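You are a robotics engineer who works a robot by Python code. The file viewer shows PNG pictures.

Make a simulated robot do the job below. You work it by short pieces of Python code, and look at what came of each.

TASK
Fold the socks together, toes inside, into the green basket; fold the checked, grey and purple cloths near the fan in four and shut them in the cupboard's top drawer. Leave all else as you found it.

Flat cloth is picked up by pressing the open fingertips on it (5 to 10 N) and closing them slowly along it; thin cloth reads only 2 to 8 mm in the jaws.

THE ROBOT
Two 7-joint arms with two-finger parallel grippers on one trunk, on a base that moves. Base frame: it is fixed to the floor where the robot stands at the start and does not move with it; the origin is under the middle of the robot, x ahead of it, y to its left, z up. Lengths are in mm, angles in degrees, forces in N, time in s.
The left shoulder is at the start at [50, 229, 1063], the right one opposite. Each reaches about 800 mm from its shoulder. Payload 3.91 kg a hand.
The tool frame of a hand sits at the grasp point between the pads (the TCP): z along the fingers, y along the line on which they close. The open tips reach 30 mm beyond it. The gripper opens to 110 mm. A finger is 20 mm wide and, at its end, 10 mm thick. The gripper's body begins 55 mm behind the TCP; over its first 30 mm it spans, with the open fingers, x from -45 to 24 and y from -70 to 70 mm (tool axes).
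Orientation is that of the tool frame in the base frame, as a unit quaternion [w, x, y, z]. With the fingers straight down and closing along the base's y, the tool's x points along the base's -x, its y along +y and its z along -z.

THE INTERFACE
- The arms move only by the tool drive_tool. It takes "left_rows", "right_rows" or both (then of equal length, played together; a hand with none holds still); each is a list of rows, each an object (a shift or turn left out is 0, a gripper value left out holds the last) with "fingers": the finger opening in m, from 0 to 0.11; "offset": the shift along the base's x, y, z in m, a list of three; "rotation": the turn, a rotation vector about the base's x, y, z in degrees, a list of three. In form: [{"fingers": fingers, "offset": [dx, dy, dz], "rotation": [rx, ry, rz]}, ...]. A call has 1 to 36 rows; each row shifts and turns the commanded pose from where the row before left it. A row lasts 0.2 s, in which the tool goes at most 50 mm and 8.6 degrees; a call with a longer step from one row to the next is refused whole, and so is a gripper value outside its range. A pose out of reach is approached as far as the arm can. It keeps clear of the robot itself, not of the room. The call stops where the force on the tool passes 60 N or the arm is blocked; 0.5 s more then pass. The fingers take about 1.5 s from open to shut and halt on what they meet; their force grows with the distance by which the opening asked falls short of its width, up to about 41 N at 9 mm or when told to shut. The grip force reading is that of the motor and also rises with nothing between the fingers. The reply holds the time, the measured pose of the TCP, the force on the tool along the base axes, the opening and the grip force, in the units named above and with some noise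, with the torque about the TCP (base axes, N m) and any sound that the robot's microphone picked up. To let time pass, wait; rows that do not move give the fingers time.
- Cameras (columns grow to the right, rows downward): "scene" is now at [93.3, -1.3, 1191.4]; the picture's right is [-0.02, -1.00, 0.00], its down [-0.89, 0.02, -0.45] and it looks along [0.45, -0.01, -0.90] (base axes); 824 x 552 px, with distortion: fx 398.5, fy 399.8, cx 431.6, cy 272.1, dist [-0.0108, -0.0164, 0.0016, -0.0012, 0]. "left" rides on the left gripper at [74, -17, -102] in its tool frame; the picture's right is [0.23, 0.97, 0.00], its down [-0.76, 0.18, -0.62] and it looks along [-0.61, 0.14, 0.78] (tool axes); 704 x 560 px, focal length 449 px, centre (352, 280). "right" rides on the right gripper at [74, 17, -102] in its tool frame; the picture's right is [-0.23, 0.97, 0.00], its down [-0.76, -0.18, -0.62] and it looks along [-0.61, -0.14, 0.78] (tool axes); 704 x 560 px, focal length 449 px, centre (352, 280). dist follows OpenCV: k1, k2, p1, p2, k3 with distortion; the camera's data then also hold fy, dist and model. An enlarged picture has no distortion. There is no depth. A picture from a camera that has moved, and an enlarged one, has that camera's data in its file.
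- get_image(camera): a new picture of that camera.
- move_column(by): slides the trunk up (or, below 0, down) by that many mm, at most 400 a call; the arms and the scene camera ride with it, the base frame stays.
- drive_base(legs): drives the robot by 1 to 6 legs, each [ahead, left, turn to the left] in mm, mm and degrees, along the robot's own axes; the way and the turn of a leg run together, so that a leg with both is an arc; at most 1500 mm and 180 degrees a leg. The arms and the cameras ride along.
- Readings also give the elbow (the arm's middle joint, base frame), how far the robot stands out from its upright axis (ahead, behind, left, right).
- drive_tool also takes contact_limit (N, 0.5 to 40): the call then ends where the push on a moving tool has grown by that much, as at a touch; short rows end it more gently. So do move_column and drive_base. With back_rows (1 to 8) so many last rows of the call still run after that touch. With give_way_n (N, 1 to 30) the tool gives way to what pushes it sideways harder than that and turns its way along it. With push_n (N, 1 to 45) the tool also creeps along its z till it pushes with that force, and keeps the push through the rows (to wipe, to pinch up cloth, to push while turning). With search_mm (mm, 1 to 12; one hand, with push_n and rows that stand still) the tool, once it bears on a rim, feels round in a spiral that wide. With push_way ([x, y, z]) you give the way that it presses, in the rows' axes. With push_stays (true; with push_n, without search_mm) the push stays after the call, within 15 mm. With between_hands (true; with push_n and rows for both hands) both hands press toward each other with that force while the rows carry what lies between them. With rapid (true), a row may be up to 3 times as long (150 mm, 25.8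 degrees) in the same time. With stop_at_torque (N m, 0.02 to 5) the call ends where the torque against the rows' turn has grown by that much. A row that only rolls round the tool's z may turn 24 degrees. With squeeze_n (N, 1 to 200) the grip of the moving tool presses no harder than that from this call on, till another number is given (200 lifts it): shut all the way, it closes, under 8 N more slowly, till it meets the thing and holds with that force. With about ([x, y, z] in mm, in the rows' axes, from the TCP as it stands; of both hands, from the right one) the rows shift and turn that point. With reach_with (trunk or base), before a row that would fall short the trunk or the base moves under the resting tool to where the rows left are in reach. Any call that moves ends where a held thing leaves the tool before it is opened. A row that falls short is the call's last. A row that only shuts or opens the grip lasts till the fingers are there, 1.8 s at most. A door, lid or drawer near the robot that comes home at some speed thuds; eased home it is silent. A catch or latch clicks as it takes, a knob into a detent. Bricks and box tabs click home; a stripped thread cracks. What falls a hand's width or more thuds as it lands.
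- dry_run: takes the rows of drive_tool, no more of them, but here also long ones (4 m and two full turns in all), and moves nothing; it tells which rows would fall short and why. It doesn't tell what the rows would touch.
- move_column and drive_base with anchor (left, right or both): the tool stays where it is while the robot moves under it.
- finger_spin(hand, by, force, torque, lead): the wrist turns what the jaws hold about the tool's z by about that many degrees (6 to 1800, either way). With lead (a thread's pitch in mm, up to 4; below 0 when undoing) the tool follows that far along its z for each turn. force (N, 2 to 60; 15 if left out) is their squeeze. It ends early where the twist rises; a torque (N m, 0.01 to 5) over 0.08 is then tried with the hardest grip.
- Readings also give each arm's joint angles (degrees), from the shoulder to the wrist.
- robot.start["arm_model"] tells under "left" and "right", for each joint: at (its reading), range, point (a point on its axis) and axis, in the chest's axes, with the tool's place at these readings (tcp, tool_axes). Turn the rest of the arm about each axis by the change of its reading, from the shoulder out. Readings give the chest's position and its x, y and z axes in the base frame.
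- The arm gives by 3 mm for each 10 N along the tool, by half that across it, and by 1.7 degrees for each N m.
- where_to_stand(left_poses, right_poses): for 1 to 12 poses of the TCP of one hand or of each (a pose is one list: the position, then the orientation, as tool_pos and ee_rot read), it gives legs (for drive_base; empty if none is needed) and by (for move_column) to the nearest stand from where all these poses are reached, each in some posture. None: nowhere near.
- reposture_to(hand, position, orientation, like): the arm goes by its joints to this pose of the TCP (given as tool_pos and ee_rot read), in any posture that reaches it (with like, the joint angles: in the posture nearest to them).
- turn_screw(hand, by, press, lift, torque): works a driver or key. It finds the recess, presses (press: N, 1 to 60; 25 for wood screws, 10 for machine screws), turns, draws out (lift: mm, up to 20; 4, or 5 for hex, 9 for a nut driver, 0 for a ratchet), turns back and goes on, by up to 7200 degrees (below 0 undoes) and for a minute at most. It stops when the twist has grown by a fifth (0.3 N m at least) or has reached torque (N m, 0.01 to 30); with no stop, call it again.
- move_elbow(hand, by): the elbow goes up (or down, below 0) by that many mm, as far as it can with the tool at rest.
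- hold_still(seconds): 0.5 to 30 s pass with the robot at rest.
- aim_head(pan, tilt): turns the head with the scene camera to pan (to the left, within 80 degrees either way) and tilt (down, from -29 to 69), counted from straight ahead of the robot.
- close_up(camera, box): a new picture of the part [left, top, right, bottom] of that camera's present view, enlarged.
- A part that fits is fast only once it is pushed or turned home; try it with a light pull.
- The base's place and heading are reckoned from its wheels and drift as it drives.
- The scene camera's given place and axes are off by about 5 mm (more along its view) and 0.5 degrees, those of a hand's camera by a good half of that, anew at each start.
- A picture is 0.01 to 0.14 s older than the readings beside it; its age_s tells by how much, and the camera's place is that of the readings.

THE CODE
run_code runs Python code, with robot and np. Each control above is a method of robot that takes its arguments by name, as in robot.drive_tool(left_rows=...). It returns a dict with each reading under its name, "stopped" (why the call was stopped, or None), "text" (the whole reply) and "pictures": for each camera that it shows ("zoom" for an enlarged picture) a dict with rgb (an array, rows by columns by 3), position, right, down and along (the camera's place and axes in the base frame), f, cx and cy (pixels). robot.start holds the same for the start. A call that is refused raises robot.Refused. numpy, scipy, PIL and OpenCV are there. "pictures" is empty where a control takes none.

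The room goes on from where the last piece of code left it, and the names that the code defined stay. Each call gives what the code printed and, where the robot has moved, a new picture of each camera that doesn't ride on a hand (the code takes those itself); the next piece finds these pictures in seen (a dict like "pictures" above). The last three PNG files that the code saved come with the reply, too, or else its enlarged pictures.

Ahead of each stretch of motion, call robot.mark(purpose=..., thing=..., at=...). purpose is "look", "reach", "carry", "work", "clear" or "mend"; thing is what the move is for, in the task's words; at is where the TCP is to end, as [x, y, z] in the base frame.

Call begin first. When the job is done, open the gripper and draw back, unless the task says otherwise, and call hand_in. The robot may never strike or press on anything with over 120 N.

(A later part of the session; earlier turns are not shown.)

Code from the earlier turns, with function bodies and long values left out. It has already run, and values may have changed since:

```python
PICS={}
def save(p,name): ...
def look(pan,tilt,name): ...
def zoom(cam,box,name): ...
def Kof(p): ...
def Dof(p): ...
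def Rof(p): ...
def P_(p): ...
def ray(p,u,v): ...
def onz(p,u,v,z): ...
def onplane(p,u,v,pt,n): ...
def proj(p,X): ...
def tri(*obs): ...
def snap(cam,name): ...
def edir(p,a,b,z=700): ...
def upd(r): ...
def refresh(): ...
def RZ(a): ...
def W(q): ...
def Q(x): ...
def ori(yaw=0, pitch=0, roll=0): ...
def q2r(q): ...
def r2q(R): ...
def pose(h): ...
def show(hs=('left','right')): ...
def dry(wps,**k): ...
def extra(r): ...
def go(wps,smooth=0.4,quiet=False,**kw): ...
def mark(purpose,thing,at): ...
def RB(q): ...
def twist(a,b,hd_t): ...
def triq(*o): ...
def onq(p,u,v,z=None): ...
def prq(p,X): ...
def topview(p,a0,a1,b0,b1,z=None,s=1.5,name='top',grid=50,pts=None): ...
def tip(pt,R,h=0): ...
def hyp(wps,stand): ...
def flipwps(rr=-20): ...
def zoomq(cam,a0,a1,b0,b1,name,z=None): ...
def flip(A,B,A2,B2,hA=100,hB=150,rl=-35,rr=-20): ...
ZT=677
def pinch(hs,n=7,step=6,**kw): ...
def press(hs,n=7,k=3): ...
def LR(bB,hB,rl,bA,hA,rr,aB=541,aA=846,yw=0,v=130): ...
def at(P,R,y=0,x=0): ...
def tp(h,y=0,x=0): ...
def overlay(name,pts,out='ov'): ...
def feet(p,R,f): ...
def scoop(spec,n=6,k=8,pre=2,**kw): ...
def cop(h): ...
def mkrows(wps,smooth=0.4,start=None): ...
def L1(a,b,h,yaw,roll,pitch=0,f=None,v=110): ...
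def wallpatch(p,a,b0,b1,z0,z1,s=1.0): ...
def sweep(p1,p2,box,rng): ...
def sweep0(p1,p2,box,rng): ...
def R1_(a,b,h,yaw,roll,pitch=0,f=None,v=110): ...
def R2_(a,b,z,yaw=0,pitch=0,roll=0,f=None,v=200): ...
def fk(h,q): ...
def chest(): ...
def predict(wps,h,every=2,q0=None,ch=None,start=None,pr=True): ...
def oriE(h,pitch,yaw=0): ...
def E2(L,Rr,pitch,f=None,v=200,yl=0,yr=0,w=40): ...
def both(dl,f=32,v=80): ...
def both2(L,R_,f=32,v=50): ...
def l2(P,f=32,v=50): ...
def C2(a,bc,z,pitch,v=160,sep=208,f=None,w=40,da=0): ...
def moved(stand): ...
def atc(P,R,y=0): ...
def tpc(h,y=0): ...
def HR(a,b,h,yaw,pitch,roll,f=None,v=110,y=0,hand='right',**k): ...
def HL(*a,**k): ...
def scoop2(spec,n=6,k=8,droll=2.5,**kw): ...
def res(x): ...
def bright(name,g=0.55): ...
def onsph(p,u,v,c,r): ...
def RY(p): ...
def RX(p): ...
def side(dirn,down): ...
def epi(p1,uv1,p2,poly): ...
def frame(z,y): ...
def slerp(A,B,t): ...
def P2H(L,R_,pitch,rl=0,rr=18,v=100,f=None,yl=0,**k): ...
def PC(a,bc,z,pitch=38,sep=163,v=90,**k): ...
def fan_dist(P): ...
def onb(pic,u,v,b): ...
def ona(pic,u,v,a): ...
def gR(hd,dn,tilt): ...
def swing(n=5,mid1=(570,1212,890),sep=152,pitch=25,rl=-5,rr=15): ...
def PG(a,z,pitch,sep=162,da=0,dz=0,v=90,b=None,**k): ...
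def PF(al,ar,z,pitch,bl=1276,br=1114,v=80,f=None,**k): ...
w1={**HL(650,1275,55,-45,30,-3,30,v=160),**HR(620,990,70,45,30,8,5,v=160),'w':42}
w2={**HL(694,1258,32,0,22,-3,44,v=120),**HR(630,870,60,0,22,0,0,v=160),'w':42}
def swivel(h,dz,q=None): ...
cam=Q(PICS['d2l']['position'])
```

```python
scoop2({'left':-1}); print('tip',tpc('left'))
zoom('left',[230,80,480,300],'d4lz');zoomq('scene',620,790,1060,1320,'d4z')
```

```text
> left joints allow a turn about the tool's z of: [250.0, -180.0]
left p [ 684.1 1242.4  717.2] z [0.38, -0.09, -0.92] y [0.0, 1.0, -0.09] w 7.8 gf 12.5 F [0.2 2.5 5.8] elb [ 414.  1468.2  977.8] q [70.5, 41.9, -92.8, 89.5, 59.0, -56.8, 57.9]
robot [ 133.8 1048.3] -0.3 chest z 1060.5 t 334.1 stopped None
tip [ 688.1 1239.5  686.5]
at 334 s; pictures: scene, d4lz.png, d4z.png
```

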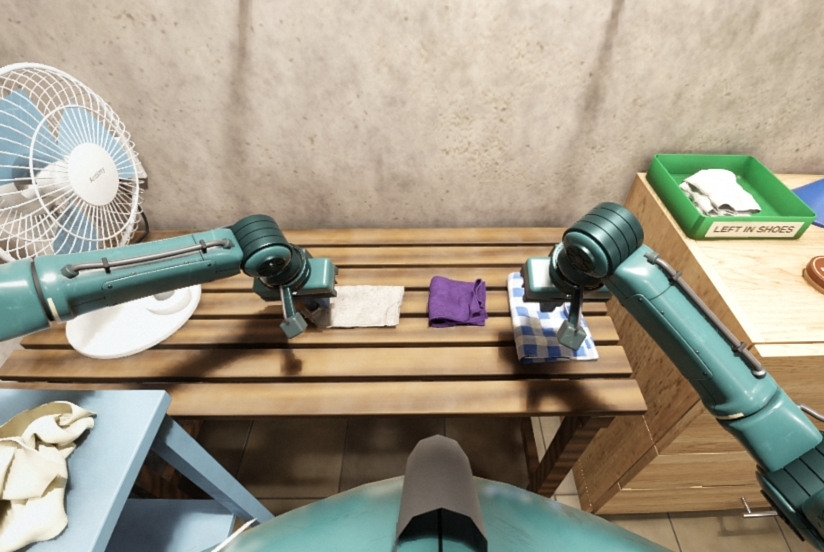

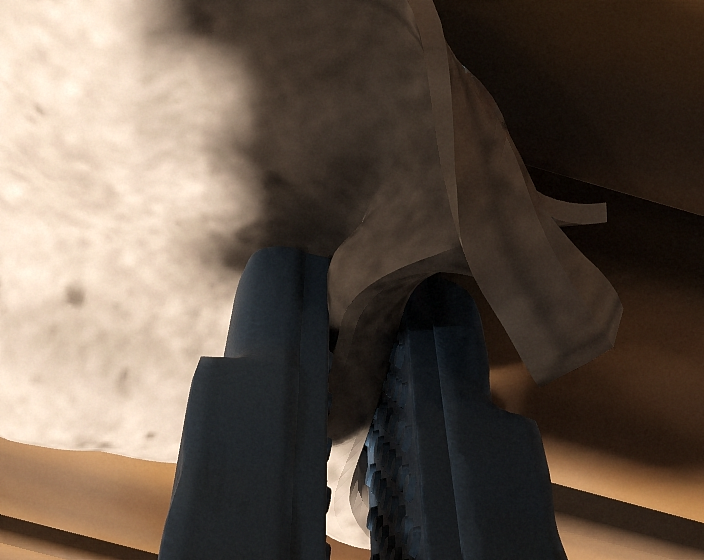

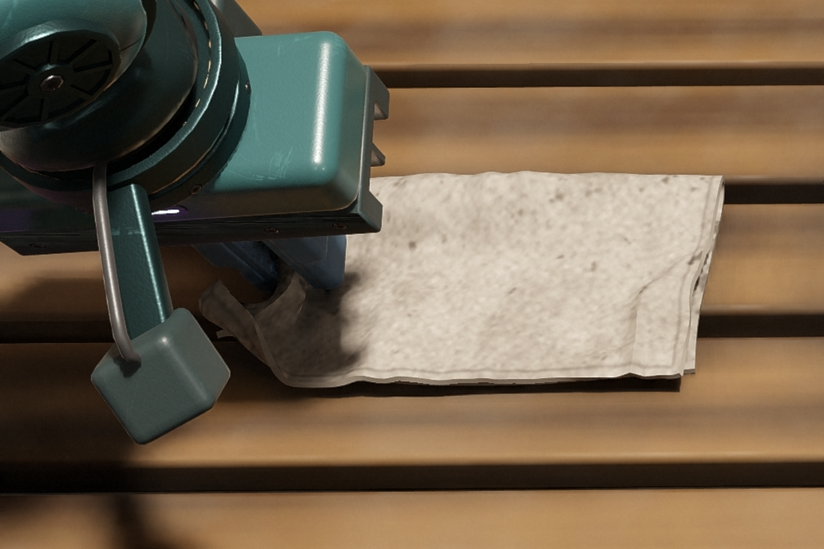

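```python
r=upd(robot.drive_tool(left_rows=[{'fingers':0.0},{'fingers':0.0}])); show(['left']); print(tpc('left'))
zoom('left',[230,80,480,300],'d5lz');zoomq('scene',620,790,1060,1320,'d5z')
```

```text
left p [ 684.1 1242.4  717.2] z [0.38, -0.09, -0.92] y [0.0, 1.0, -0.09] w 7.8 gf 12.2 F [0.5 2.7 6. ] elb [ 414.  1468.2  977.8] q [70.5, 42.0, -92.8, 89.5, 59.0, -56.8, 58.0]
robot [ 133.8 1048.3] -0.3 chest z 1060.5 t 334.5 stopped None
[ 688.1 1239.5  686.5]
at 335 s; pictures: scene, d5lz.png, d5z.png
```

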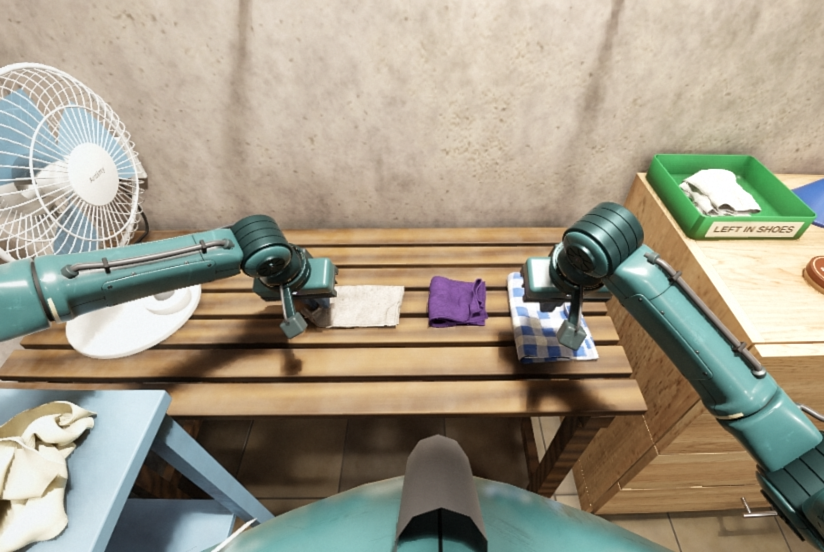

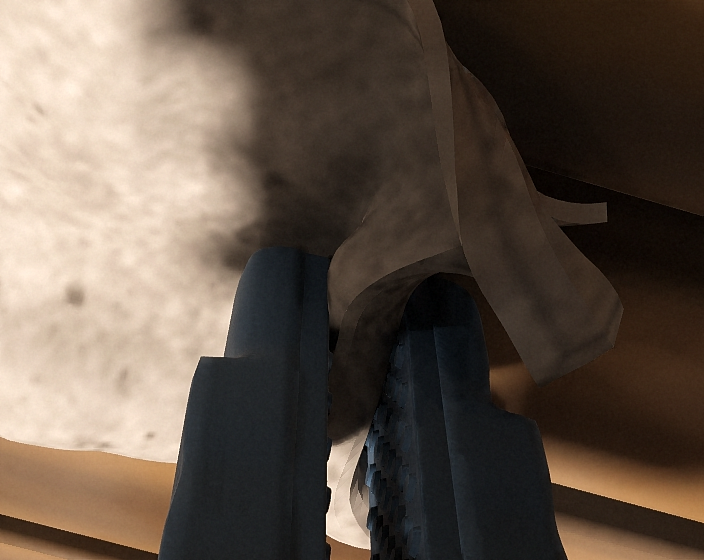

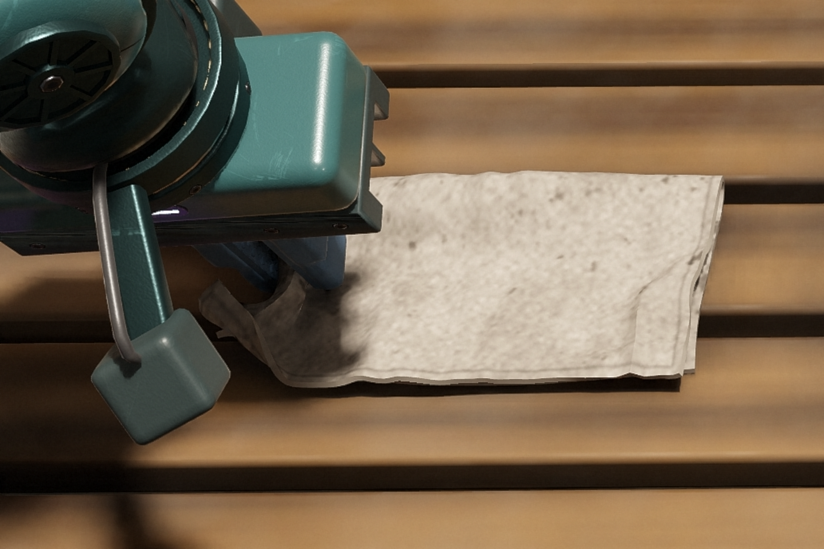

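```python
mark('work','grey cloth, second fold',[683,1125,733])
wps=[HL(688,1231,30,0,22,-2,v=55),HL(688,1203,50,0,22,8,v=70),HL(688,1168,46,0,22,18,v=70),HL(688,1138,23,0,22,27,v=60)]
go(wps); print(tpc('left'))
snap('left','d6l');zoomq('scene',620,790,1020,1280,'d6z')
```

```text
> left joints allow a turn about the tool's z of: [250.0, -160.0]
left p [ 683.8 1123.3  728.2] z [0.37, 0.42, -0.83] y [-0.01, 0.89, 0.45] w 7.5 gf 11.3 F [-0.3  0.5 -0.1] elb [ 483.  1297.7  980.9] q [76.0, 7.7, -102.6, 71.2, 50.8, -88.5, 67.1]
robot [ 133.8 1048.3] -0.3 chest z 1060.4 t 337.7 stopped None
[ 687.4 1137.2  700.6]
at 338 s; pictures: scene, d6l.png, d6z.png
```

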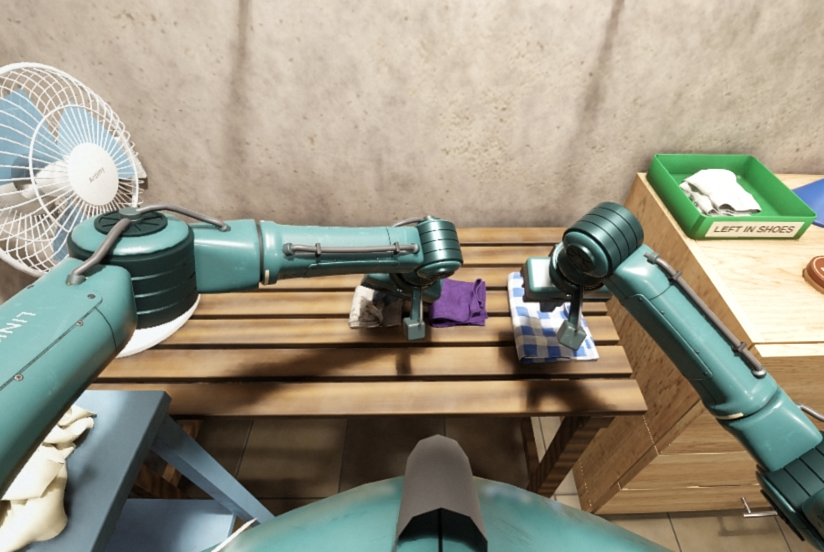

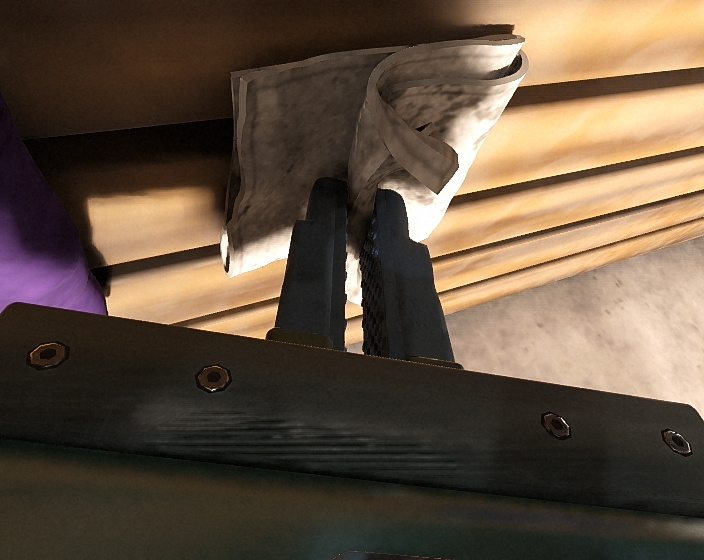

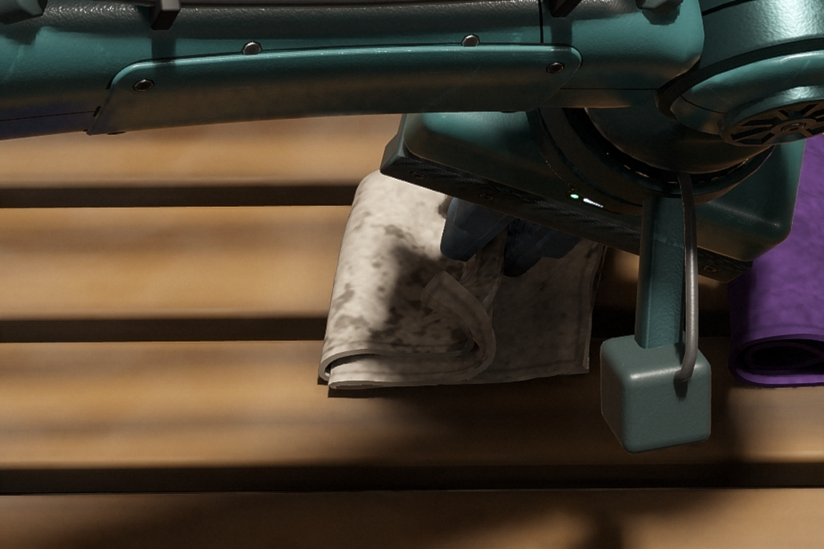

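```python
print('spine',onq('d6z',320,372,ZT+6).round(),onq('d6z',365,180,ZT+10).round(),'right',onq('d6z',589,372,ZT+3).round(), 'Lcam',onq('d6l',524,50,690).round(),onq('d6l',232,72,688).round())
go([HL(687,1136,22,0,22,16,24,T=0.5),HL(685,1134,21,0,22,2,46,T=0.6)]); print(tpc('left',23),tpc('left',-23))
snap('left','d7l');zoomq('scene',620,790,1020,1280,'d7z')
```

```text
spine [ 653. 1184.  683.] [ 734. 1180.  687.] right [ 655. 1097.  680.] Lcam [ 647. 1187.  690.] [ 650. 1101.  688.]
  > left joints allow a turn about the tool's z of: [250.0, -160.0]
left p [ 680.5 1133.1  732.8] z [0.38, 0.04, -0.92] y [0.0, 1.0, 0.04] w 44.5 gf 0.1 F [0. 0. 0.] elb [ 463.9 1380.7  975.2] q [73.4, 23.5, -94.3, 85.3, 53.2, -71.2, 69.4]
robot [ 133.8 1048.3] -0.3 chest z 1060.6 t 339.7 stopped None
[ 684.6 1157.3  703. ] [ 684.4 1111.3  701.1]
at 340 s; pictures: scene, d7l.png, d7z.png
```

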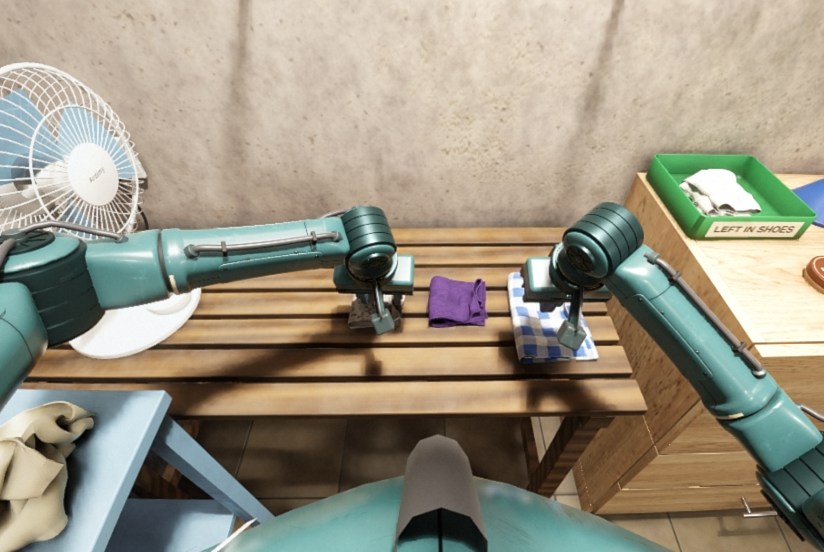

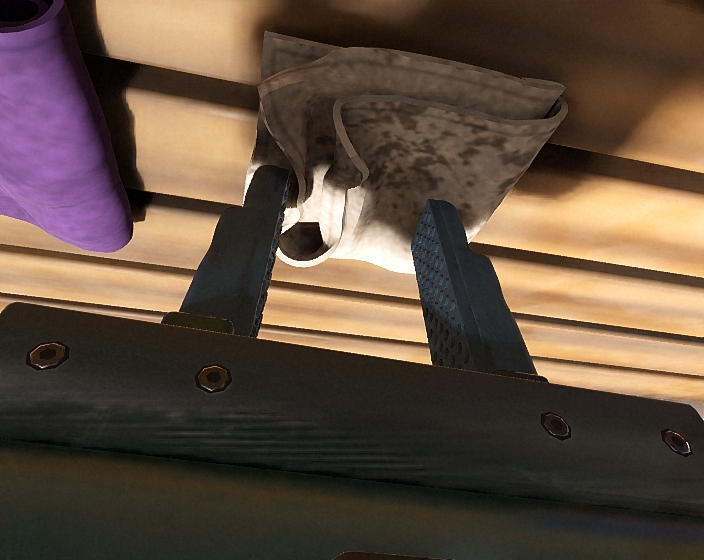

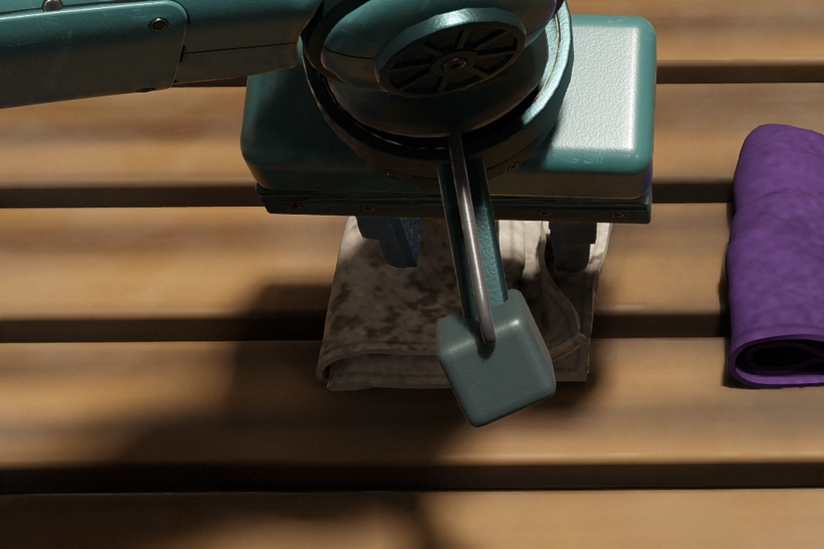

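```python
def HT(a,bt,zt,roll,f,v=40,pitch=22,**k):   # trailing (left) finger's tip at bt, zt
    R=ori(0,pitch,roll); return {'left':(atc([a,bt,zt],R,f/2),R,f),'v':v,**k}
go([HT(682,1143,696.5,-6,44),HT(680,1118,695,-11,32),HT(680,1099,693,-12,22,v=30),{'T':0.3}]); print(tpc('left',11))
snap('left','d8l')
mark('clear','grey cloth, after the second fold',[670,1130,770])
go([HT(678,1100,725,-8,14,v=70),HL(655,1150,75,0,24,-3,0,v=110)])
snap('left','d9l');zoomq('scene',620,790,940,1220,'d9z')
```

```text
> left joints allow a turn about the tool's z of: [260.0, -150.0]
left p [ 676.7 1095.1  725.5] z [0.37, -0.19, -0.91] y [-0.0, 0.98, -0.21] w 23.2 gf 0.1 F [0.1 0.7 0.9] elb [ 454.7 1384.9  954. ] q [68.4, 24.3, -89.1, 85.4, 54.8, -61.0, 70.7]
robot [ 133.8 1048.3] -0.3 chest z 1060.6 t 341.8 stopped None
[ 680.3 1099.5  693.1]
  > left joints allow a turn about the tool's z of: [260.0, -160.0]
left p [ 650.3 1151.1  787.2] z [0.41, -0.06, -0.91] y [0.0, 1.0, -0.06] w 0.0 gf 28.4 F [-0.2 -0.   0.1] elb [ 444.  1431.7  994.1] q [75.7, 33.8, -90.2, 101.2, 54.9, -73.2, 73.0]
robot [ 133.8 1048.3] -0.3 chest z 1060.7 t 343.8 stopped None
at 344 s; pictures: scene, d8l.png, d9l.png, d9z.png
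```

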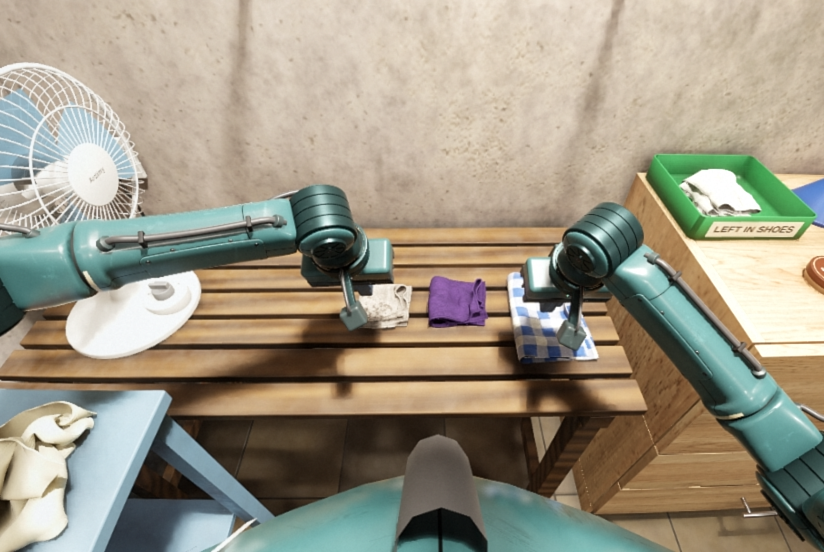

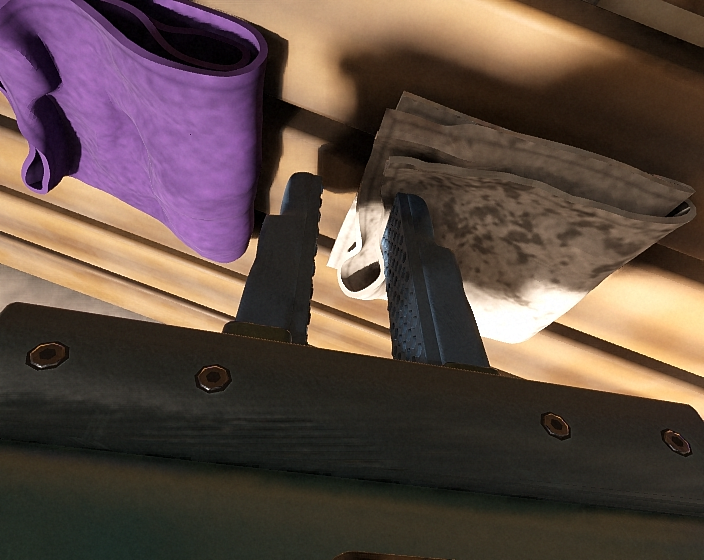

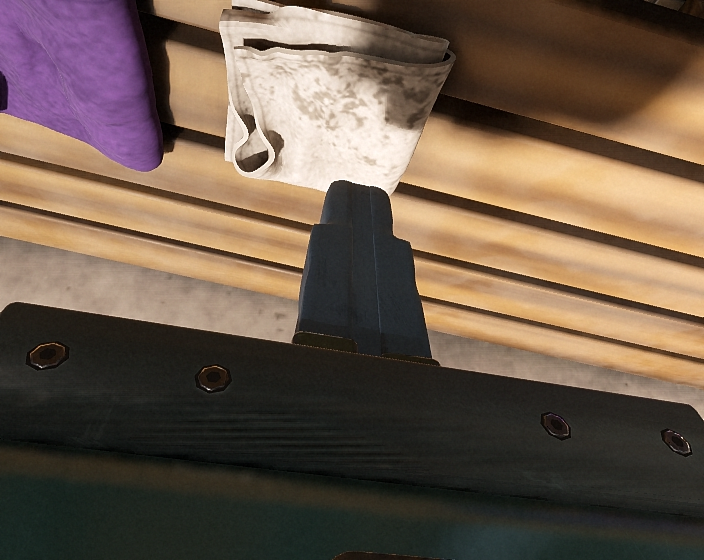

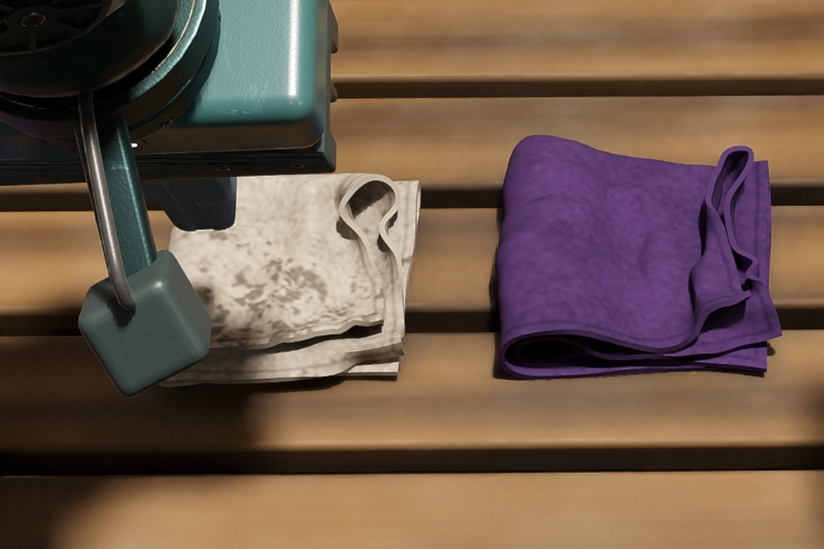

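```python
snap('right','e1r');topview('e1r',560,800,750,1070,690,2.6,'e1rt',grid=20)
topview('d9l',620,780,1020,1200,690,4.5,'d9lt',grid=20)
zoom('left',[190,0,470,220],'e1lz')
print('grey loop',triq(('d9z',370,178),('d9l',255,176)),'purple loop',onq('d9z',738,148,705))
```

```text
grey loop (array([ 731. , 1101.3,  698.2]), [2.6, 2.6]) purple loop [736.7 961.9 705. ]
at 344 s; pictures: e1rt.png, d9lt.png, e1lz.png
```

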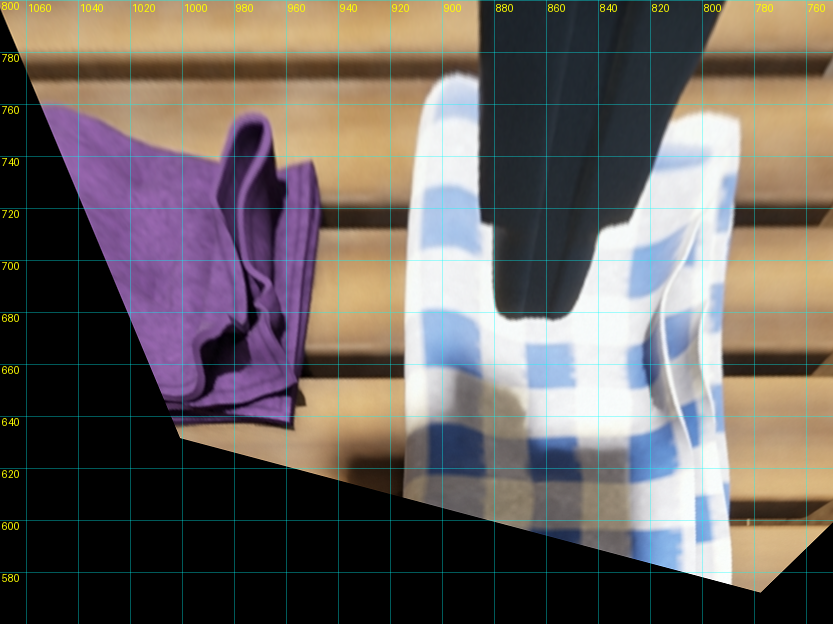

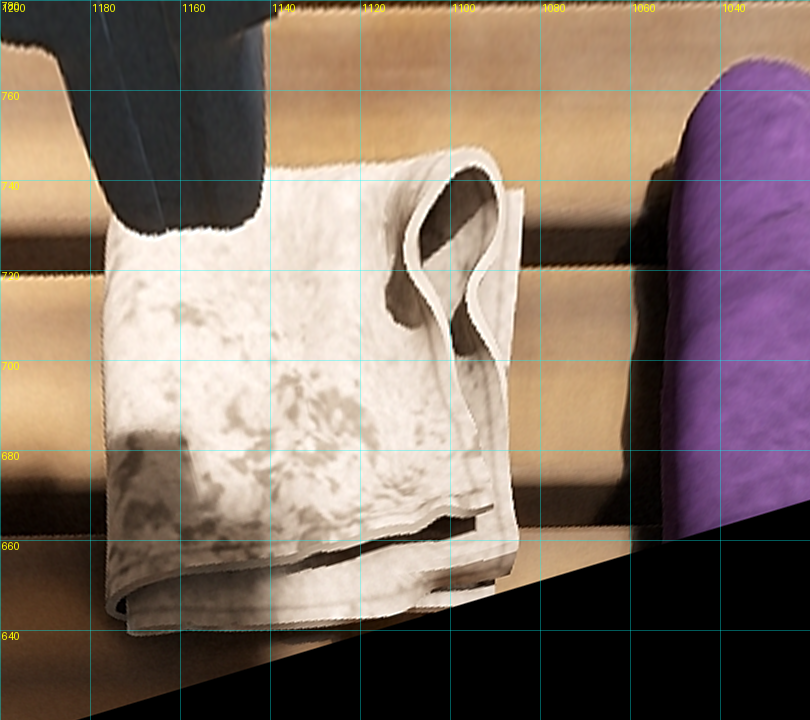

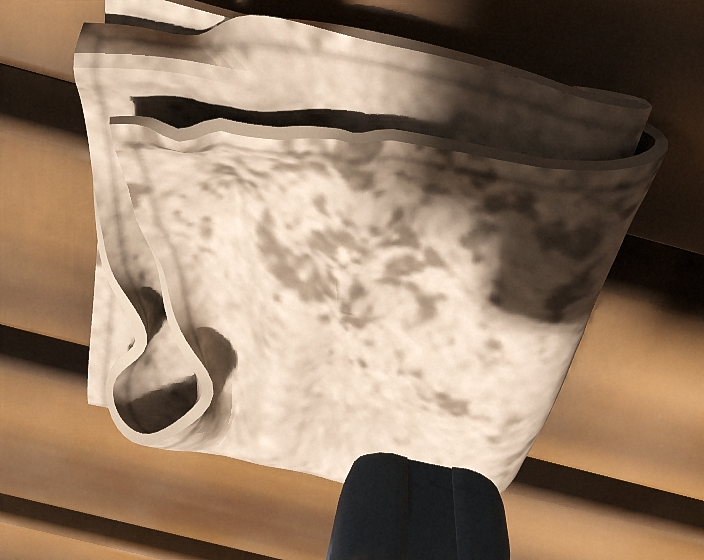

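```python
snap('scene','e2')
print('front edge',[onq('e2',*uv,ZT).round(1) for uv in[(250,415),(400,414),(600,413)]])
zoom('scene',[330,330,660,440],'e2z')
PL,PR=12,15
land={**HL(712,1139,17,0,PL,-3,26),**HR(672,859,16,0,PR,-3,42),'v':80}
above={**HL(705,1141,40,0,PL+2,-3,24),**HR(665,861,38,0,PR+2,-3,38),'v':110}
seq=[above,land,{**HL(712,1127,10,0,PL,0,50),**HR(672,844,8,0,PR,0,72)},{**HL(532,1127,10,0,PL+8,0),**HR(560,844,8,0,PR+5,0)}]
dry(seq);predict(seq,'left',3);predict(seq,'right',3);
```

```text
front edge [array([ 499.6, 1301.7,  677. ]), array([ 500.8, 1090.9,  677. ]), array([500.6, 808.5, 677. ])]
dry 18 rows: every row is in reach
l 0 tcp [ 655. 1150.  784.] elb [ 447. 1428.  994.] wr [ 581. 1161.  959.] q [ 76.  33. -90.  99.  56. -73.  72.] err 0
l 3 tcp [ 700. 1143.  754.] elb [ 465. 1384.  984.] wr [ 651. 1153.  937.] q [ 75.  24. -89.  78.  66. -71.  58.] err 0
l 6 tcp [ 714. 1134.  725.] elb [ 472. 1352.  973.] wr [ 674. 1138.  911.] q [ 73.  18. -90.  67.  68. -70.  53.] err 0
l 9 tcp [ 674. 1127.  722.] elb [ 466. 1371.  971.] wr [ 629. 1127.  907.] q [ 72.  22. -92.  80.  63. -72.  63.] err 0
l 12 tcp [ 612. 1127.  722.] elb [ 452. 1401.  967.] wr [ 558. 1127.  904.] q [ 71.  28. -95.  97.  55. -75.  76.] err 0
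l 15 tcp [ 550. 1127.  722.] elb [ 441. 1418.  960.] wr [ 488. 1127.  901.] q [ 69.  31. -97. 112.  47. -79.  88.] err 0
l 17 tcp [ 529. 1127.  722.] elb [ 438. 1421.  956.] wr [ 464. 1127.  900.] q [ 68.  32. -99. 116.  44. -81.  92.] err 0
r 0 tcp [629. 869. 772.] elb [349. 691. 832.] wr [560. 870. 949.] q [  33.   26.  -35.  106.   28. -100.   39.] err 0
r 3 tcp [660. 863. 752.] elb [370. 706. 841.] wr [604. 872. 933.] q [ 38.  23. -37.  94.  29. -98.  34.] err 0
r 6 tcp [672. 852. 726.] elb [371. 707. 841.] wr [623. 857. 909.] q [ 38.  23. -36.  88.  30. -94.  31.] err 0
r 9 tcp [647. 844. 722.] elb [347. 690. 832.] wr [595. 844. 905.] q [ 33.  26. -35.  95.  31. -94.  33.] err 0
r 12 tcp [609. 844. 722.] elb [317. 672. 823.] wr [551. 844. 903.] q [ 26.  30. -34. 105.  30. -94.  37.] err 0
r 15 tcp [570. 844. 722.] elb [287. 656. 818.] wr [507. 844. 901.] q [ 20.  33. -34. 115.  28. -94.  40.] err 0
r 17 tcp [557. 844. 722.] elb [277. 651. 817.] wr [492. 844. 900.] q [ 18.  34. -34. 118.  27. -94.  42.] err 0
at 344 s; pictures: scene, e2.png, e2z.png
```

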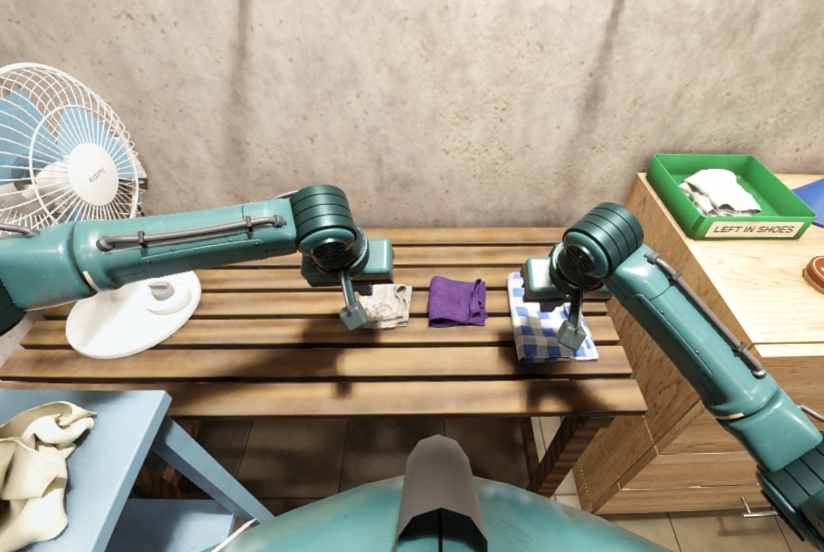

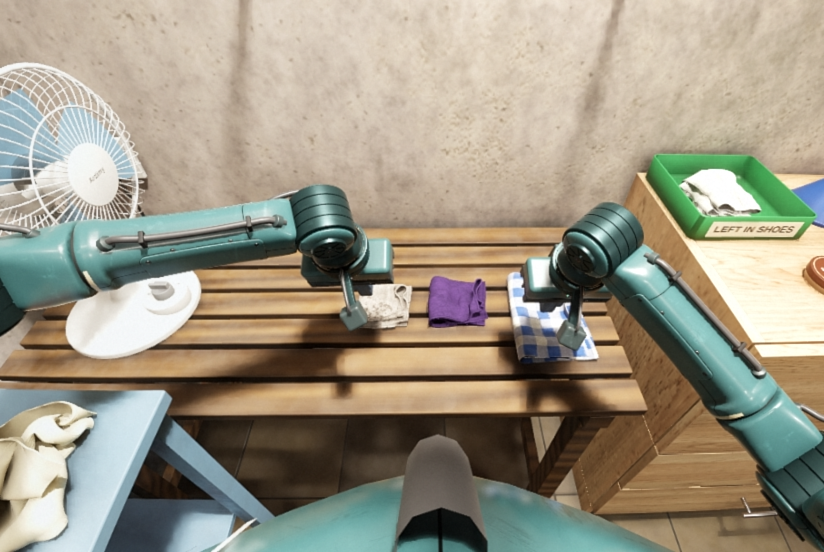

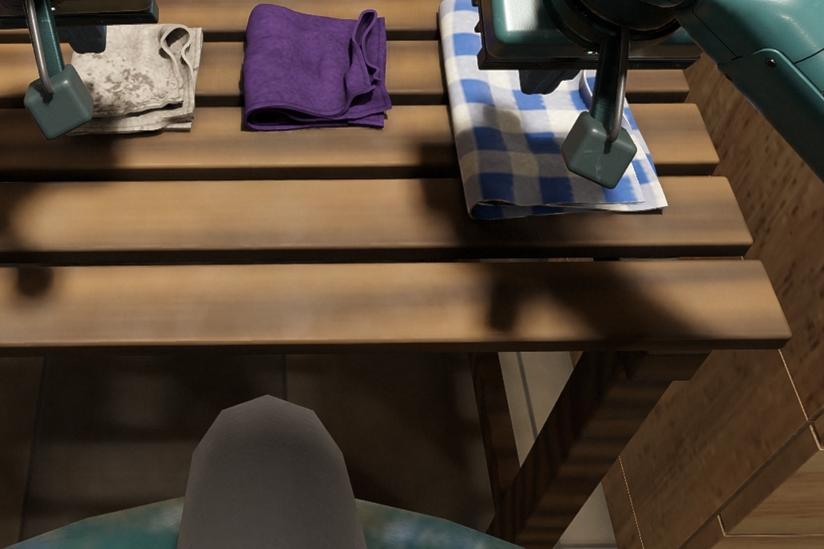

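```python
print([onq('e2z',*uv,ZT).round(1) for uv in[(200,346),(200,352),(600,344),(200,266),(200,252),(790,338)]])
print('checked near',[onq('e2z',*uv,ZT+3).round(1) for uv in[(472,218),(570,212),(665,208)]],'grey',onq('e2z',150,130,ZT+3).round(1),'purple',onq('e2z',310,128,ZT+3).round(1))
mark('reach','grey and checked cloths, to smooth and slide them',[712,1139,728])
go([above,land],quiet=True)
press(['left','right'],3,5)
print(tpc('left',13),tpc('right',21))
snap('left','e3l');snap('right','e3r')
```

```text
[array([ 499.8, 1075.9,  677. ]), array([ 496.3, 1075.7,  677. ]), array([500.3, 849. , 677. ]), array([ 550.1, 1077.6,  677. ]), array([ 559.5, 1077.9,  677. ]), array([503.5, 739.8, 677. ])]
checked near [array([581. , 909.1, 680. ]), array([585.1, 847.1, 680. ]), array([587.8, 786.8, 680. ])] grey [ 649.7 1114.4  680. ] purple [ 651.1 1006.9  680. ]
  > left joints allow a turn about the tool's z of: [220.0, -160.0]
  > right joints allow a turn about the tool's z of: [180.0, -230.0]
  > left joints allow a turn about the tool's z of: [220.0, -160.0]
  > right joints allow a turn about the tool's z of: [180.0, -230.0]
left p [ 713.4 1141.2  722.6] z [0.21, -0.05, -0.98] y [0.0, 1.0, -0.05] w 24.2 gf 0.1 F [-0.1  0.3  0.9] elb [ 468.9 1361.1  972. ] q [72.5, 19.7, -89.8, 67.8, 68.7, -68.9, 52.1]
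right p [672.2 860.9 723.9] z [0.26, -0.05, -0.97] y [0.0, 1.0, -0.05] w 42.5 gf 0.2 F [0.2 0.  0.4] elb [375.1 715.1 841. ] q [38.2, 21.6, -37.8, 86.7, 28.3, -94.8, 32.2]
robot [ 133.8 1048.3] -0.3 chest z 1061.3 t 347.3 stopped None
[ 711.9 1152.7  691. ] [672.2 880.3 691.8]
at 347 s; pictures: scene, e3l.png, e3r.png
```

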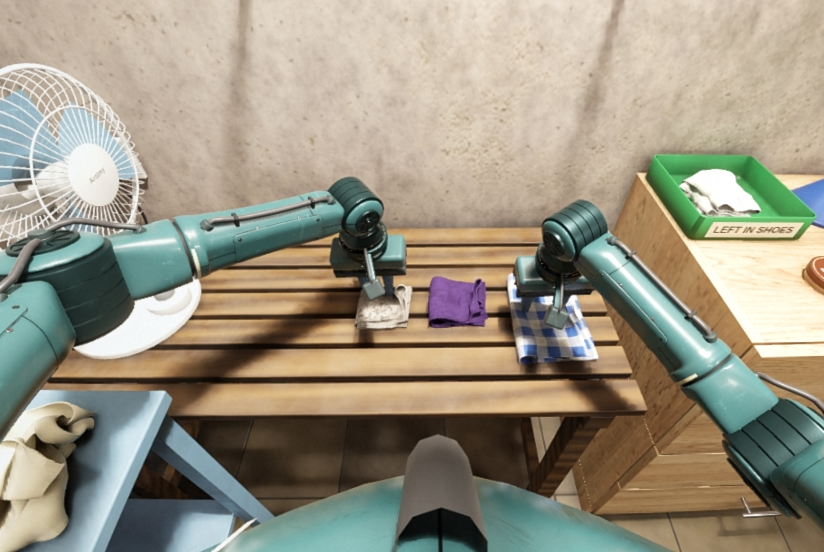

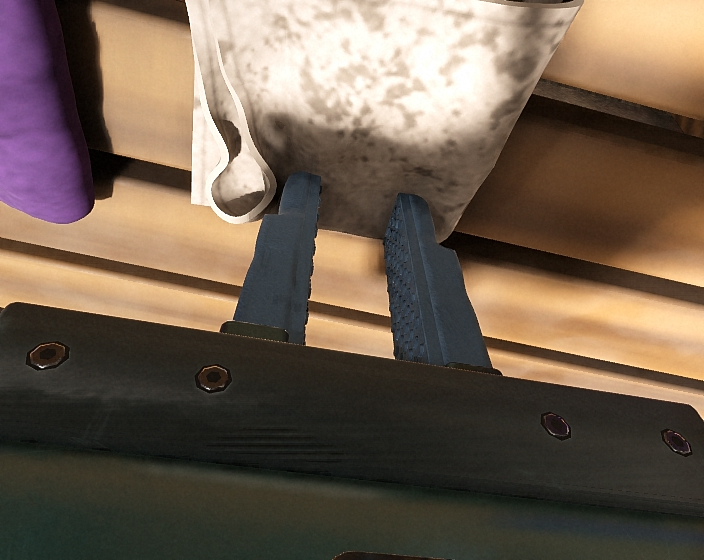

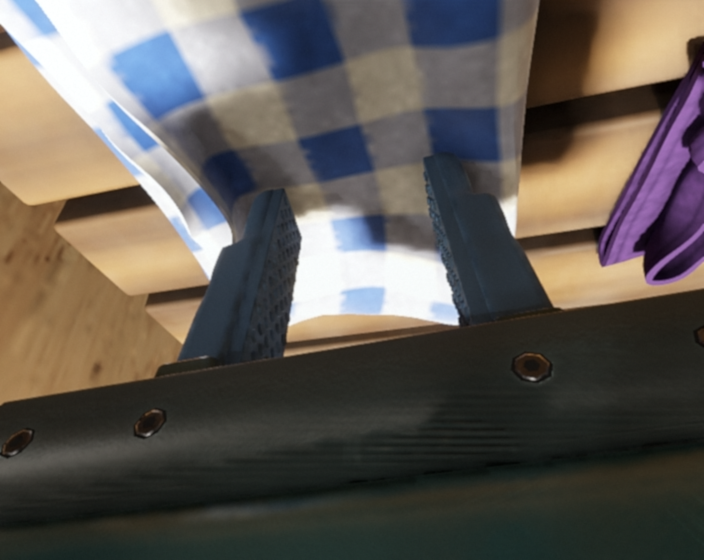

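```python
def keepz(h,a,b,pitch,roll,f,dz=0):
    R=ori(0,pitch,roll); z=tpc(h)[2]+dz; return {h:(atc([a,b,z],R),R,f)}
mark('work','grey and checked cloths, smooth the raised edges',[713,1127,721])
go([{'T':0.4},{**keepz('left',712,1127,PL,-0.5,50),**keepz('right',672,845,PR,-0.5,70),'T':1.0}],push_n=3,push_way=[0,0,-1])
print(tpc('left',25),tpc('left',-25),tpc('right',35),tpc('right',-35))
snap('left','e4l');snap('right','e4r');zoomq('scene',560,790,760,1200,'e4z')
```

```text
> left joints allow a turn about the tool's z of: [220.0, -160.0]
  > right joints allow a turn about the tool's z of: [190.0, -220.0]
  !! right off by 4.4 mm 0.5 deg
left p [ 713.8 1128.4  722.2] z [0.21, -0.01, -0.98] y [-0.0, 1.0, -0.01] w 48.8 gf 0.0 F [-0.1  1.7  3. ] elb [ 473.5 1343.7  972. ] q [72.9, 16.5, -90.5, 65.5, 67.5, -70.6, 53.4]
right p [671.2 845.  719.6] z [0.27, -0.01, -0.96] y [-0.01, 1.0, -0.01] w 68.0 gf 0.5 F [ 0.7 -0.1  2.1] elb [364.3 702.6 839. ] q [36.3, 23.9, -35.4, 87.5, 30.8, -92.1, 30.1]
robot [ 133.8 1048.3] -0.3 chest z 1061.3 t 350.0 stopped None
[ 712.1 1153.1  691. ] [ 712.3 1103.1  691.4] [671.3 879.8 688.3] [671.6 809.8 688.8]
at 350 s; pictures: scene, e4l.png, e4r.png, e4z.png
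```

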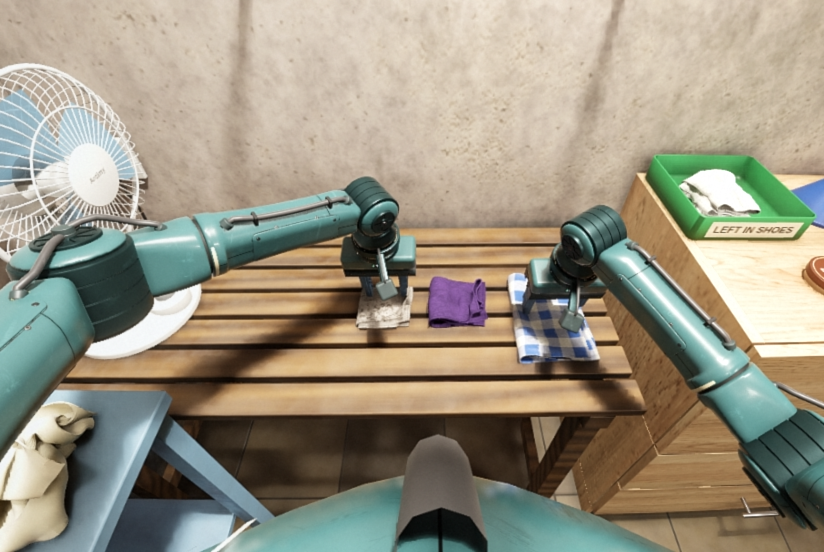

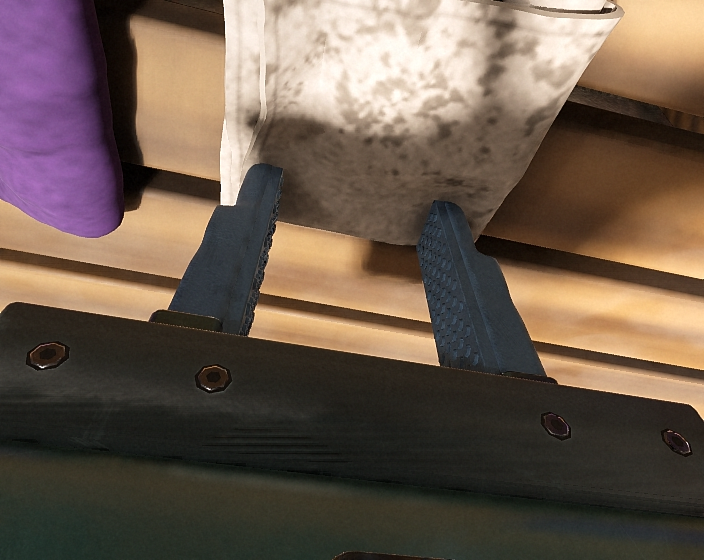

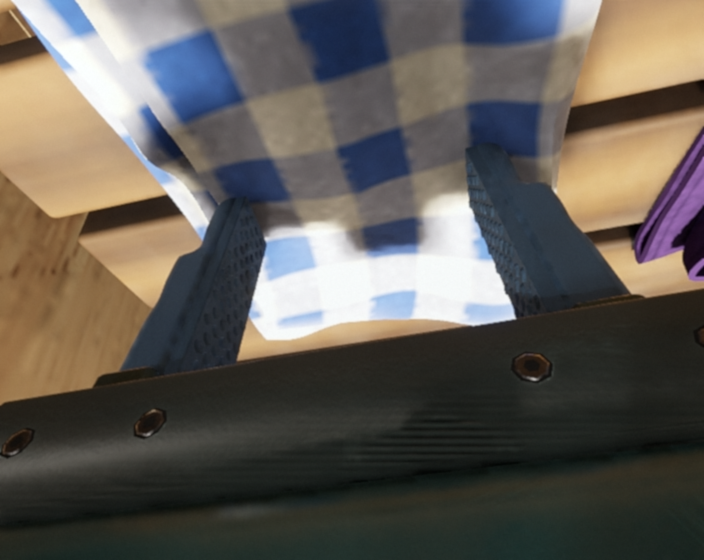

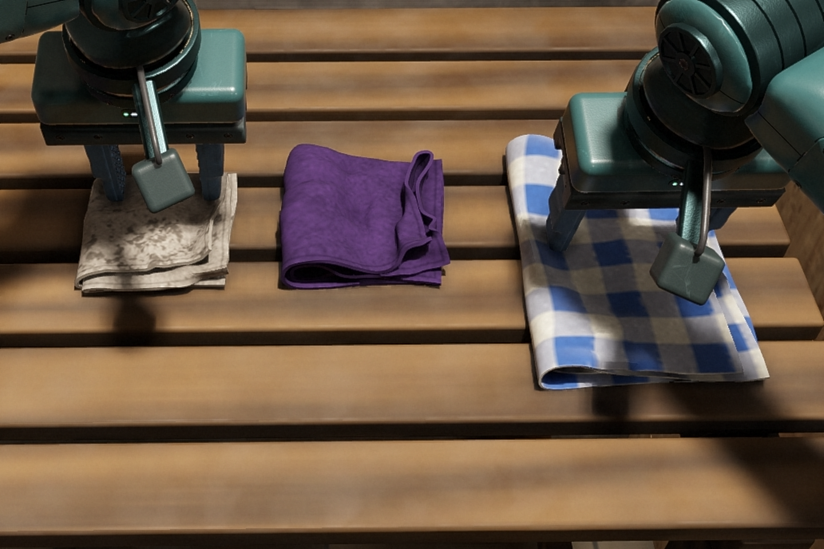

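```python
mark('carry','grey and checked cloths, slide to the table edge',[533,1127,721])
go([{**keepz('left',652,1128,PL+1,-0.5,None),**keepz('right',633,845,PR+1,-0.5,None),'v':50}],push_n=3,push_way=[0,0,-1])
print(tpc('left'),tpc('right'))
snap('left','e5l');snap('right','e5r');zoomq('scene',480,790,760,1200,'e5z')
```

```text
> left joints allow a turn about the tool's z of: [240.0, -150.0]
  > right joints allow a turn about the tool's z of: [150.0, -230.0]
left p [ 653.6 1126.7  721.6] z [0.23, -0.01, -0.97] y [-0.01, 1.0, -0.01] w 49.0 gf 0.0 F [ 1.5 -0.1  3.6] elb [ 460.3 1381.9  967. ] q [71.2, 23.7, -91.7, 84.8, 61.4, -73.3, 66.3]
right p [632.6 845.5 719. ] z [0.27, -0.01, -0.96] y [0.0, 1.0, -0.01] w 60.2 gf 0.8 F [0.2 0.1 3.2] elb [338.7 687.1 828. ] q [30.7, 27.0, -34.9, 97.7, 30.0, -94.8, 34.3]
robot [ 133.8 1048.3] -0.3 chest z 1061.3 t 352.9 stopped None
[ 652.7 1126.4  690.6] [633. 845. 688.]
at 353 s; pictures: scene, e5l.png, e5r.png, e5z.png
```

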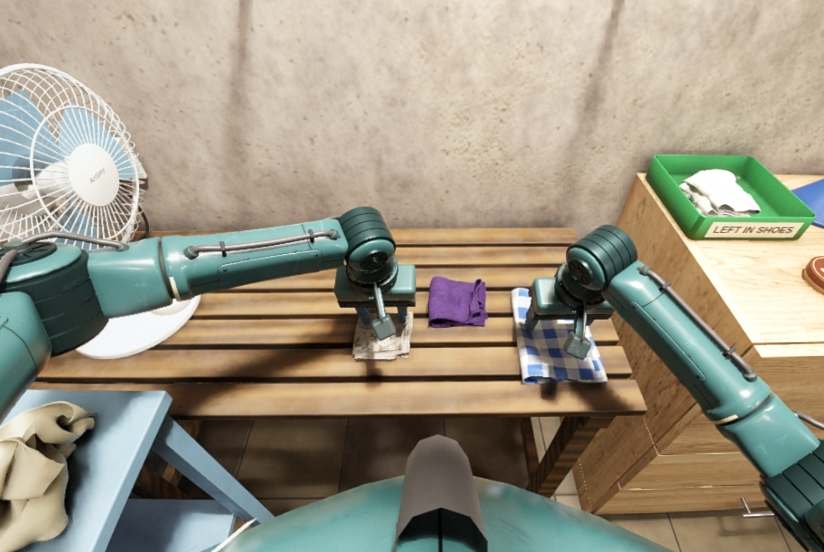

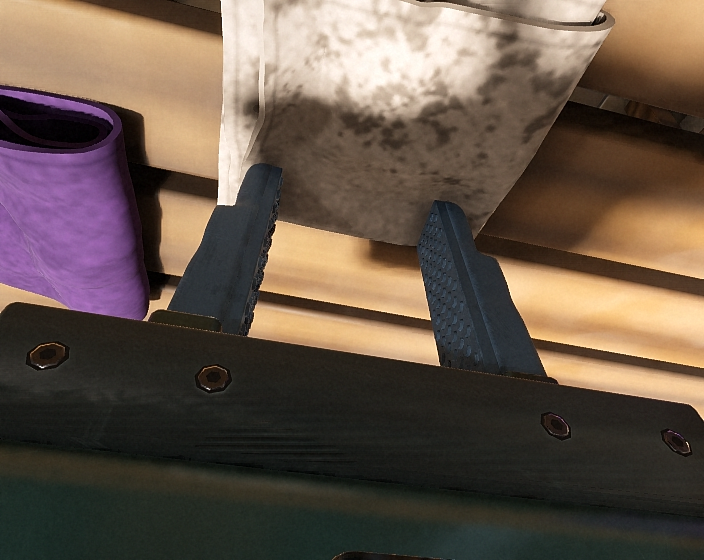

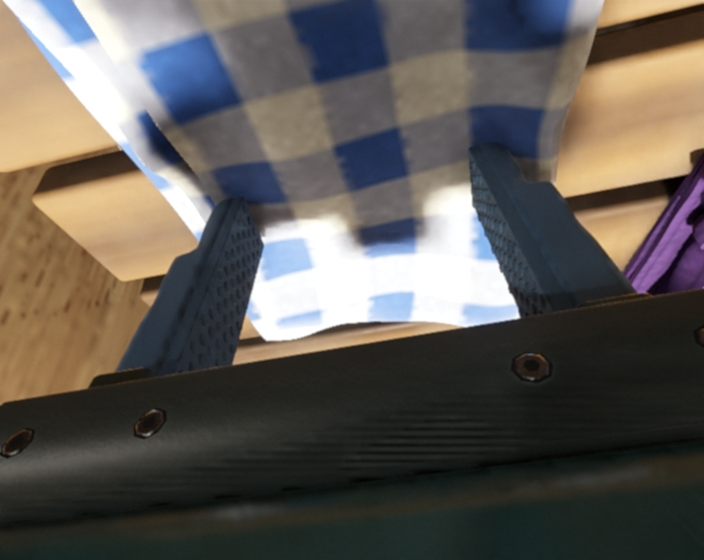

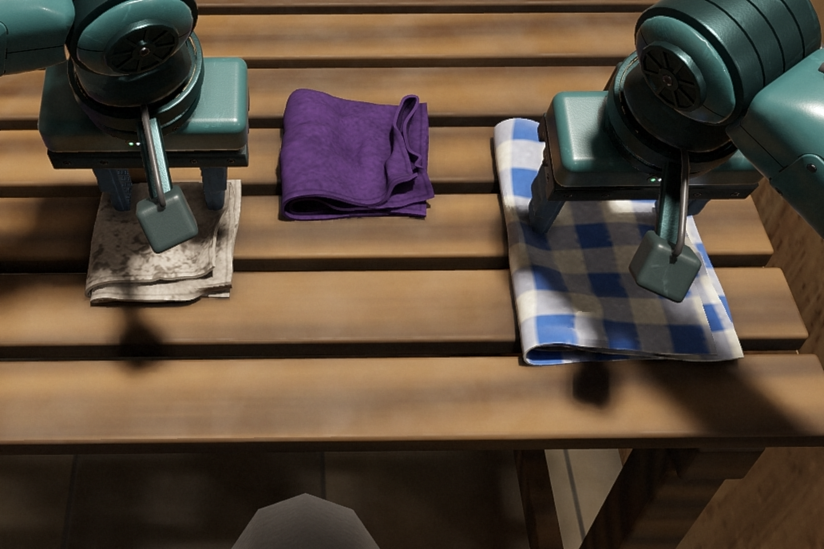

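```python
go([{**keepz('left',534,1128,PL+6,-0.5,None),**keepz('right',558,845,PR+4,-0.5,None),'v':65}],push_n=2.2,push_way=[0,0,-1])
print(tpc('left'),tpc('right'))
snap('left','e6l');snap('right','e6r');zoomq('scene',440,760,760,1200,'e6z')
```

```text
> left joints allow a turn about the tool's z of: [290.0, -140.0]
  > right joints allow a turn about the tool's z of: [130.0, -250.0]
left p [ 532.  1128.7  720.8] z [0.3, -0.01, -0.95] y [0.01, 1.0, -0.01] w 49.0 gf 0.0 F [1.3 0.1 2.7] elb [ 432.2 1425.   949.1] q [65.9, 32.4, -95.2, 114.8, 45.9, -81.0, 87.6]
right p [556.8 844.9 718.5] z [0.32, -0.01, -0.95] y [-0.01, 1.0, -0.01] w 70.2 gf 0.1 F [1.6 0.5 2.2] elb [279.1 654.4 815.9] q [18.1, 33.8, -33.6, 116.6, 26.9, -95.2, 40.9]
robot [ 133.8 1048.3] -0.3 chest z 1061.3 t 356.2 stopped None
[ 533.5 1128.4  689.8] [558.9 844.6 687.5]
at 356 s; pictures: scene, e6l.png, e6r.png, e6z.png
```

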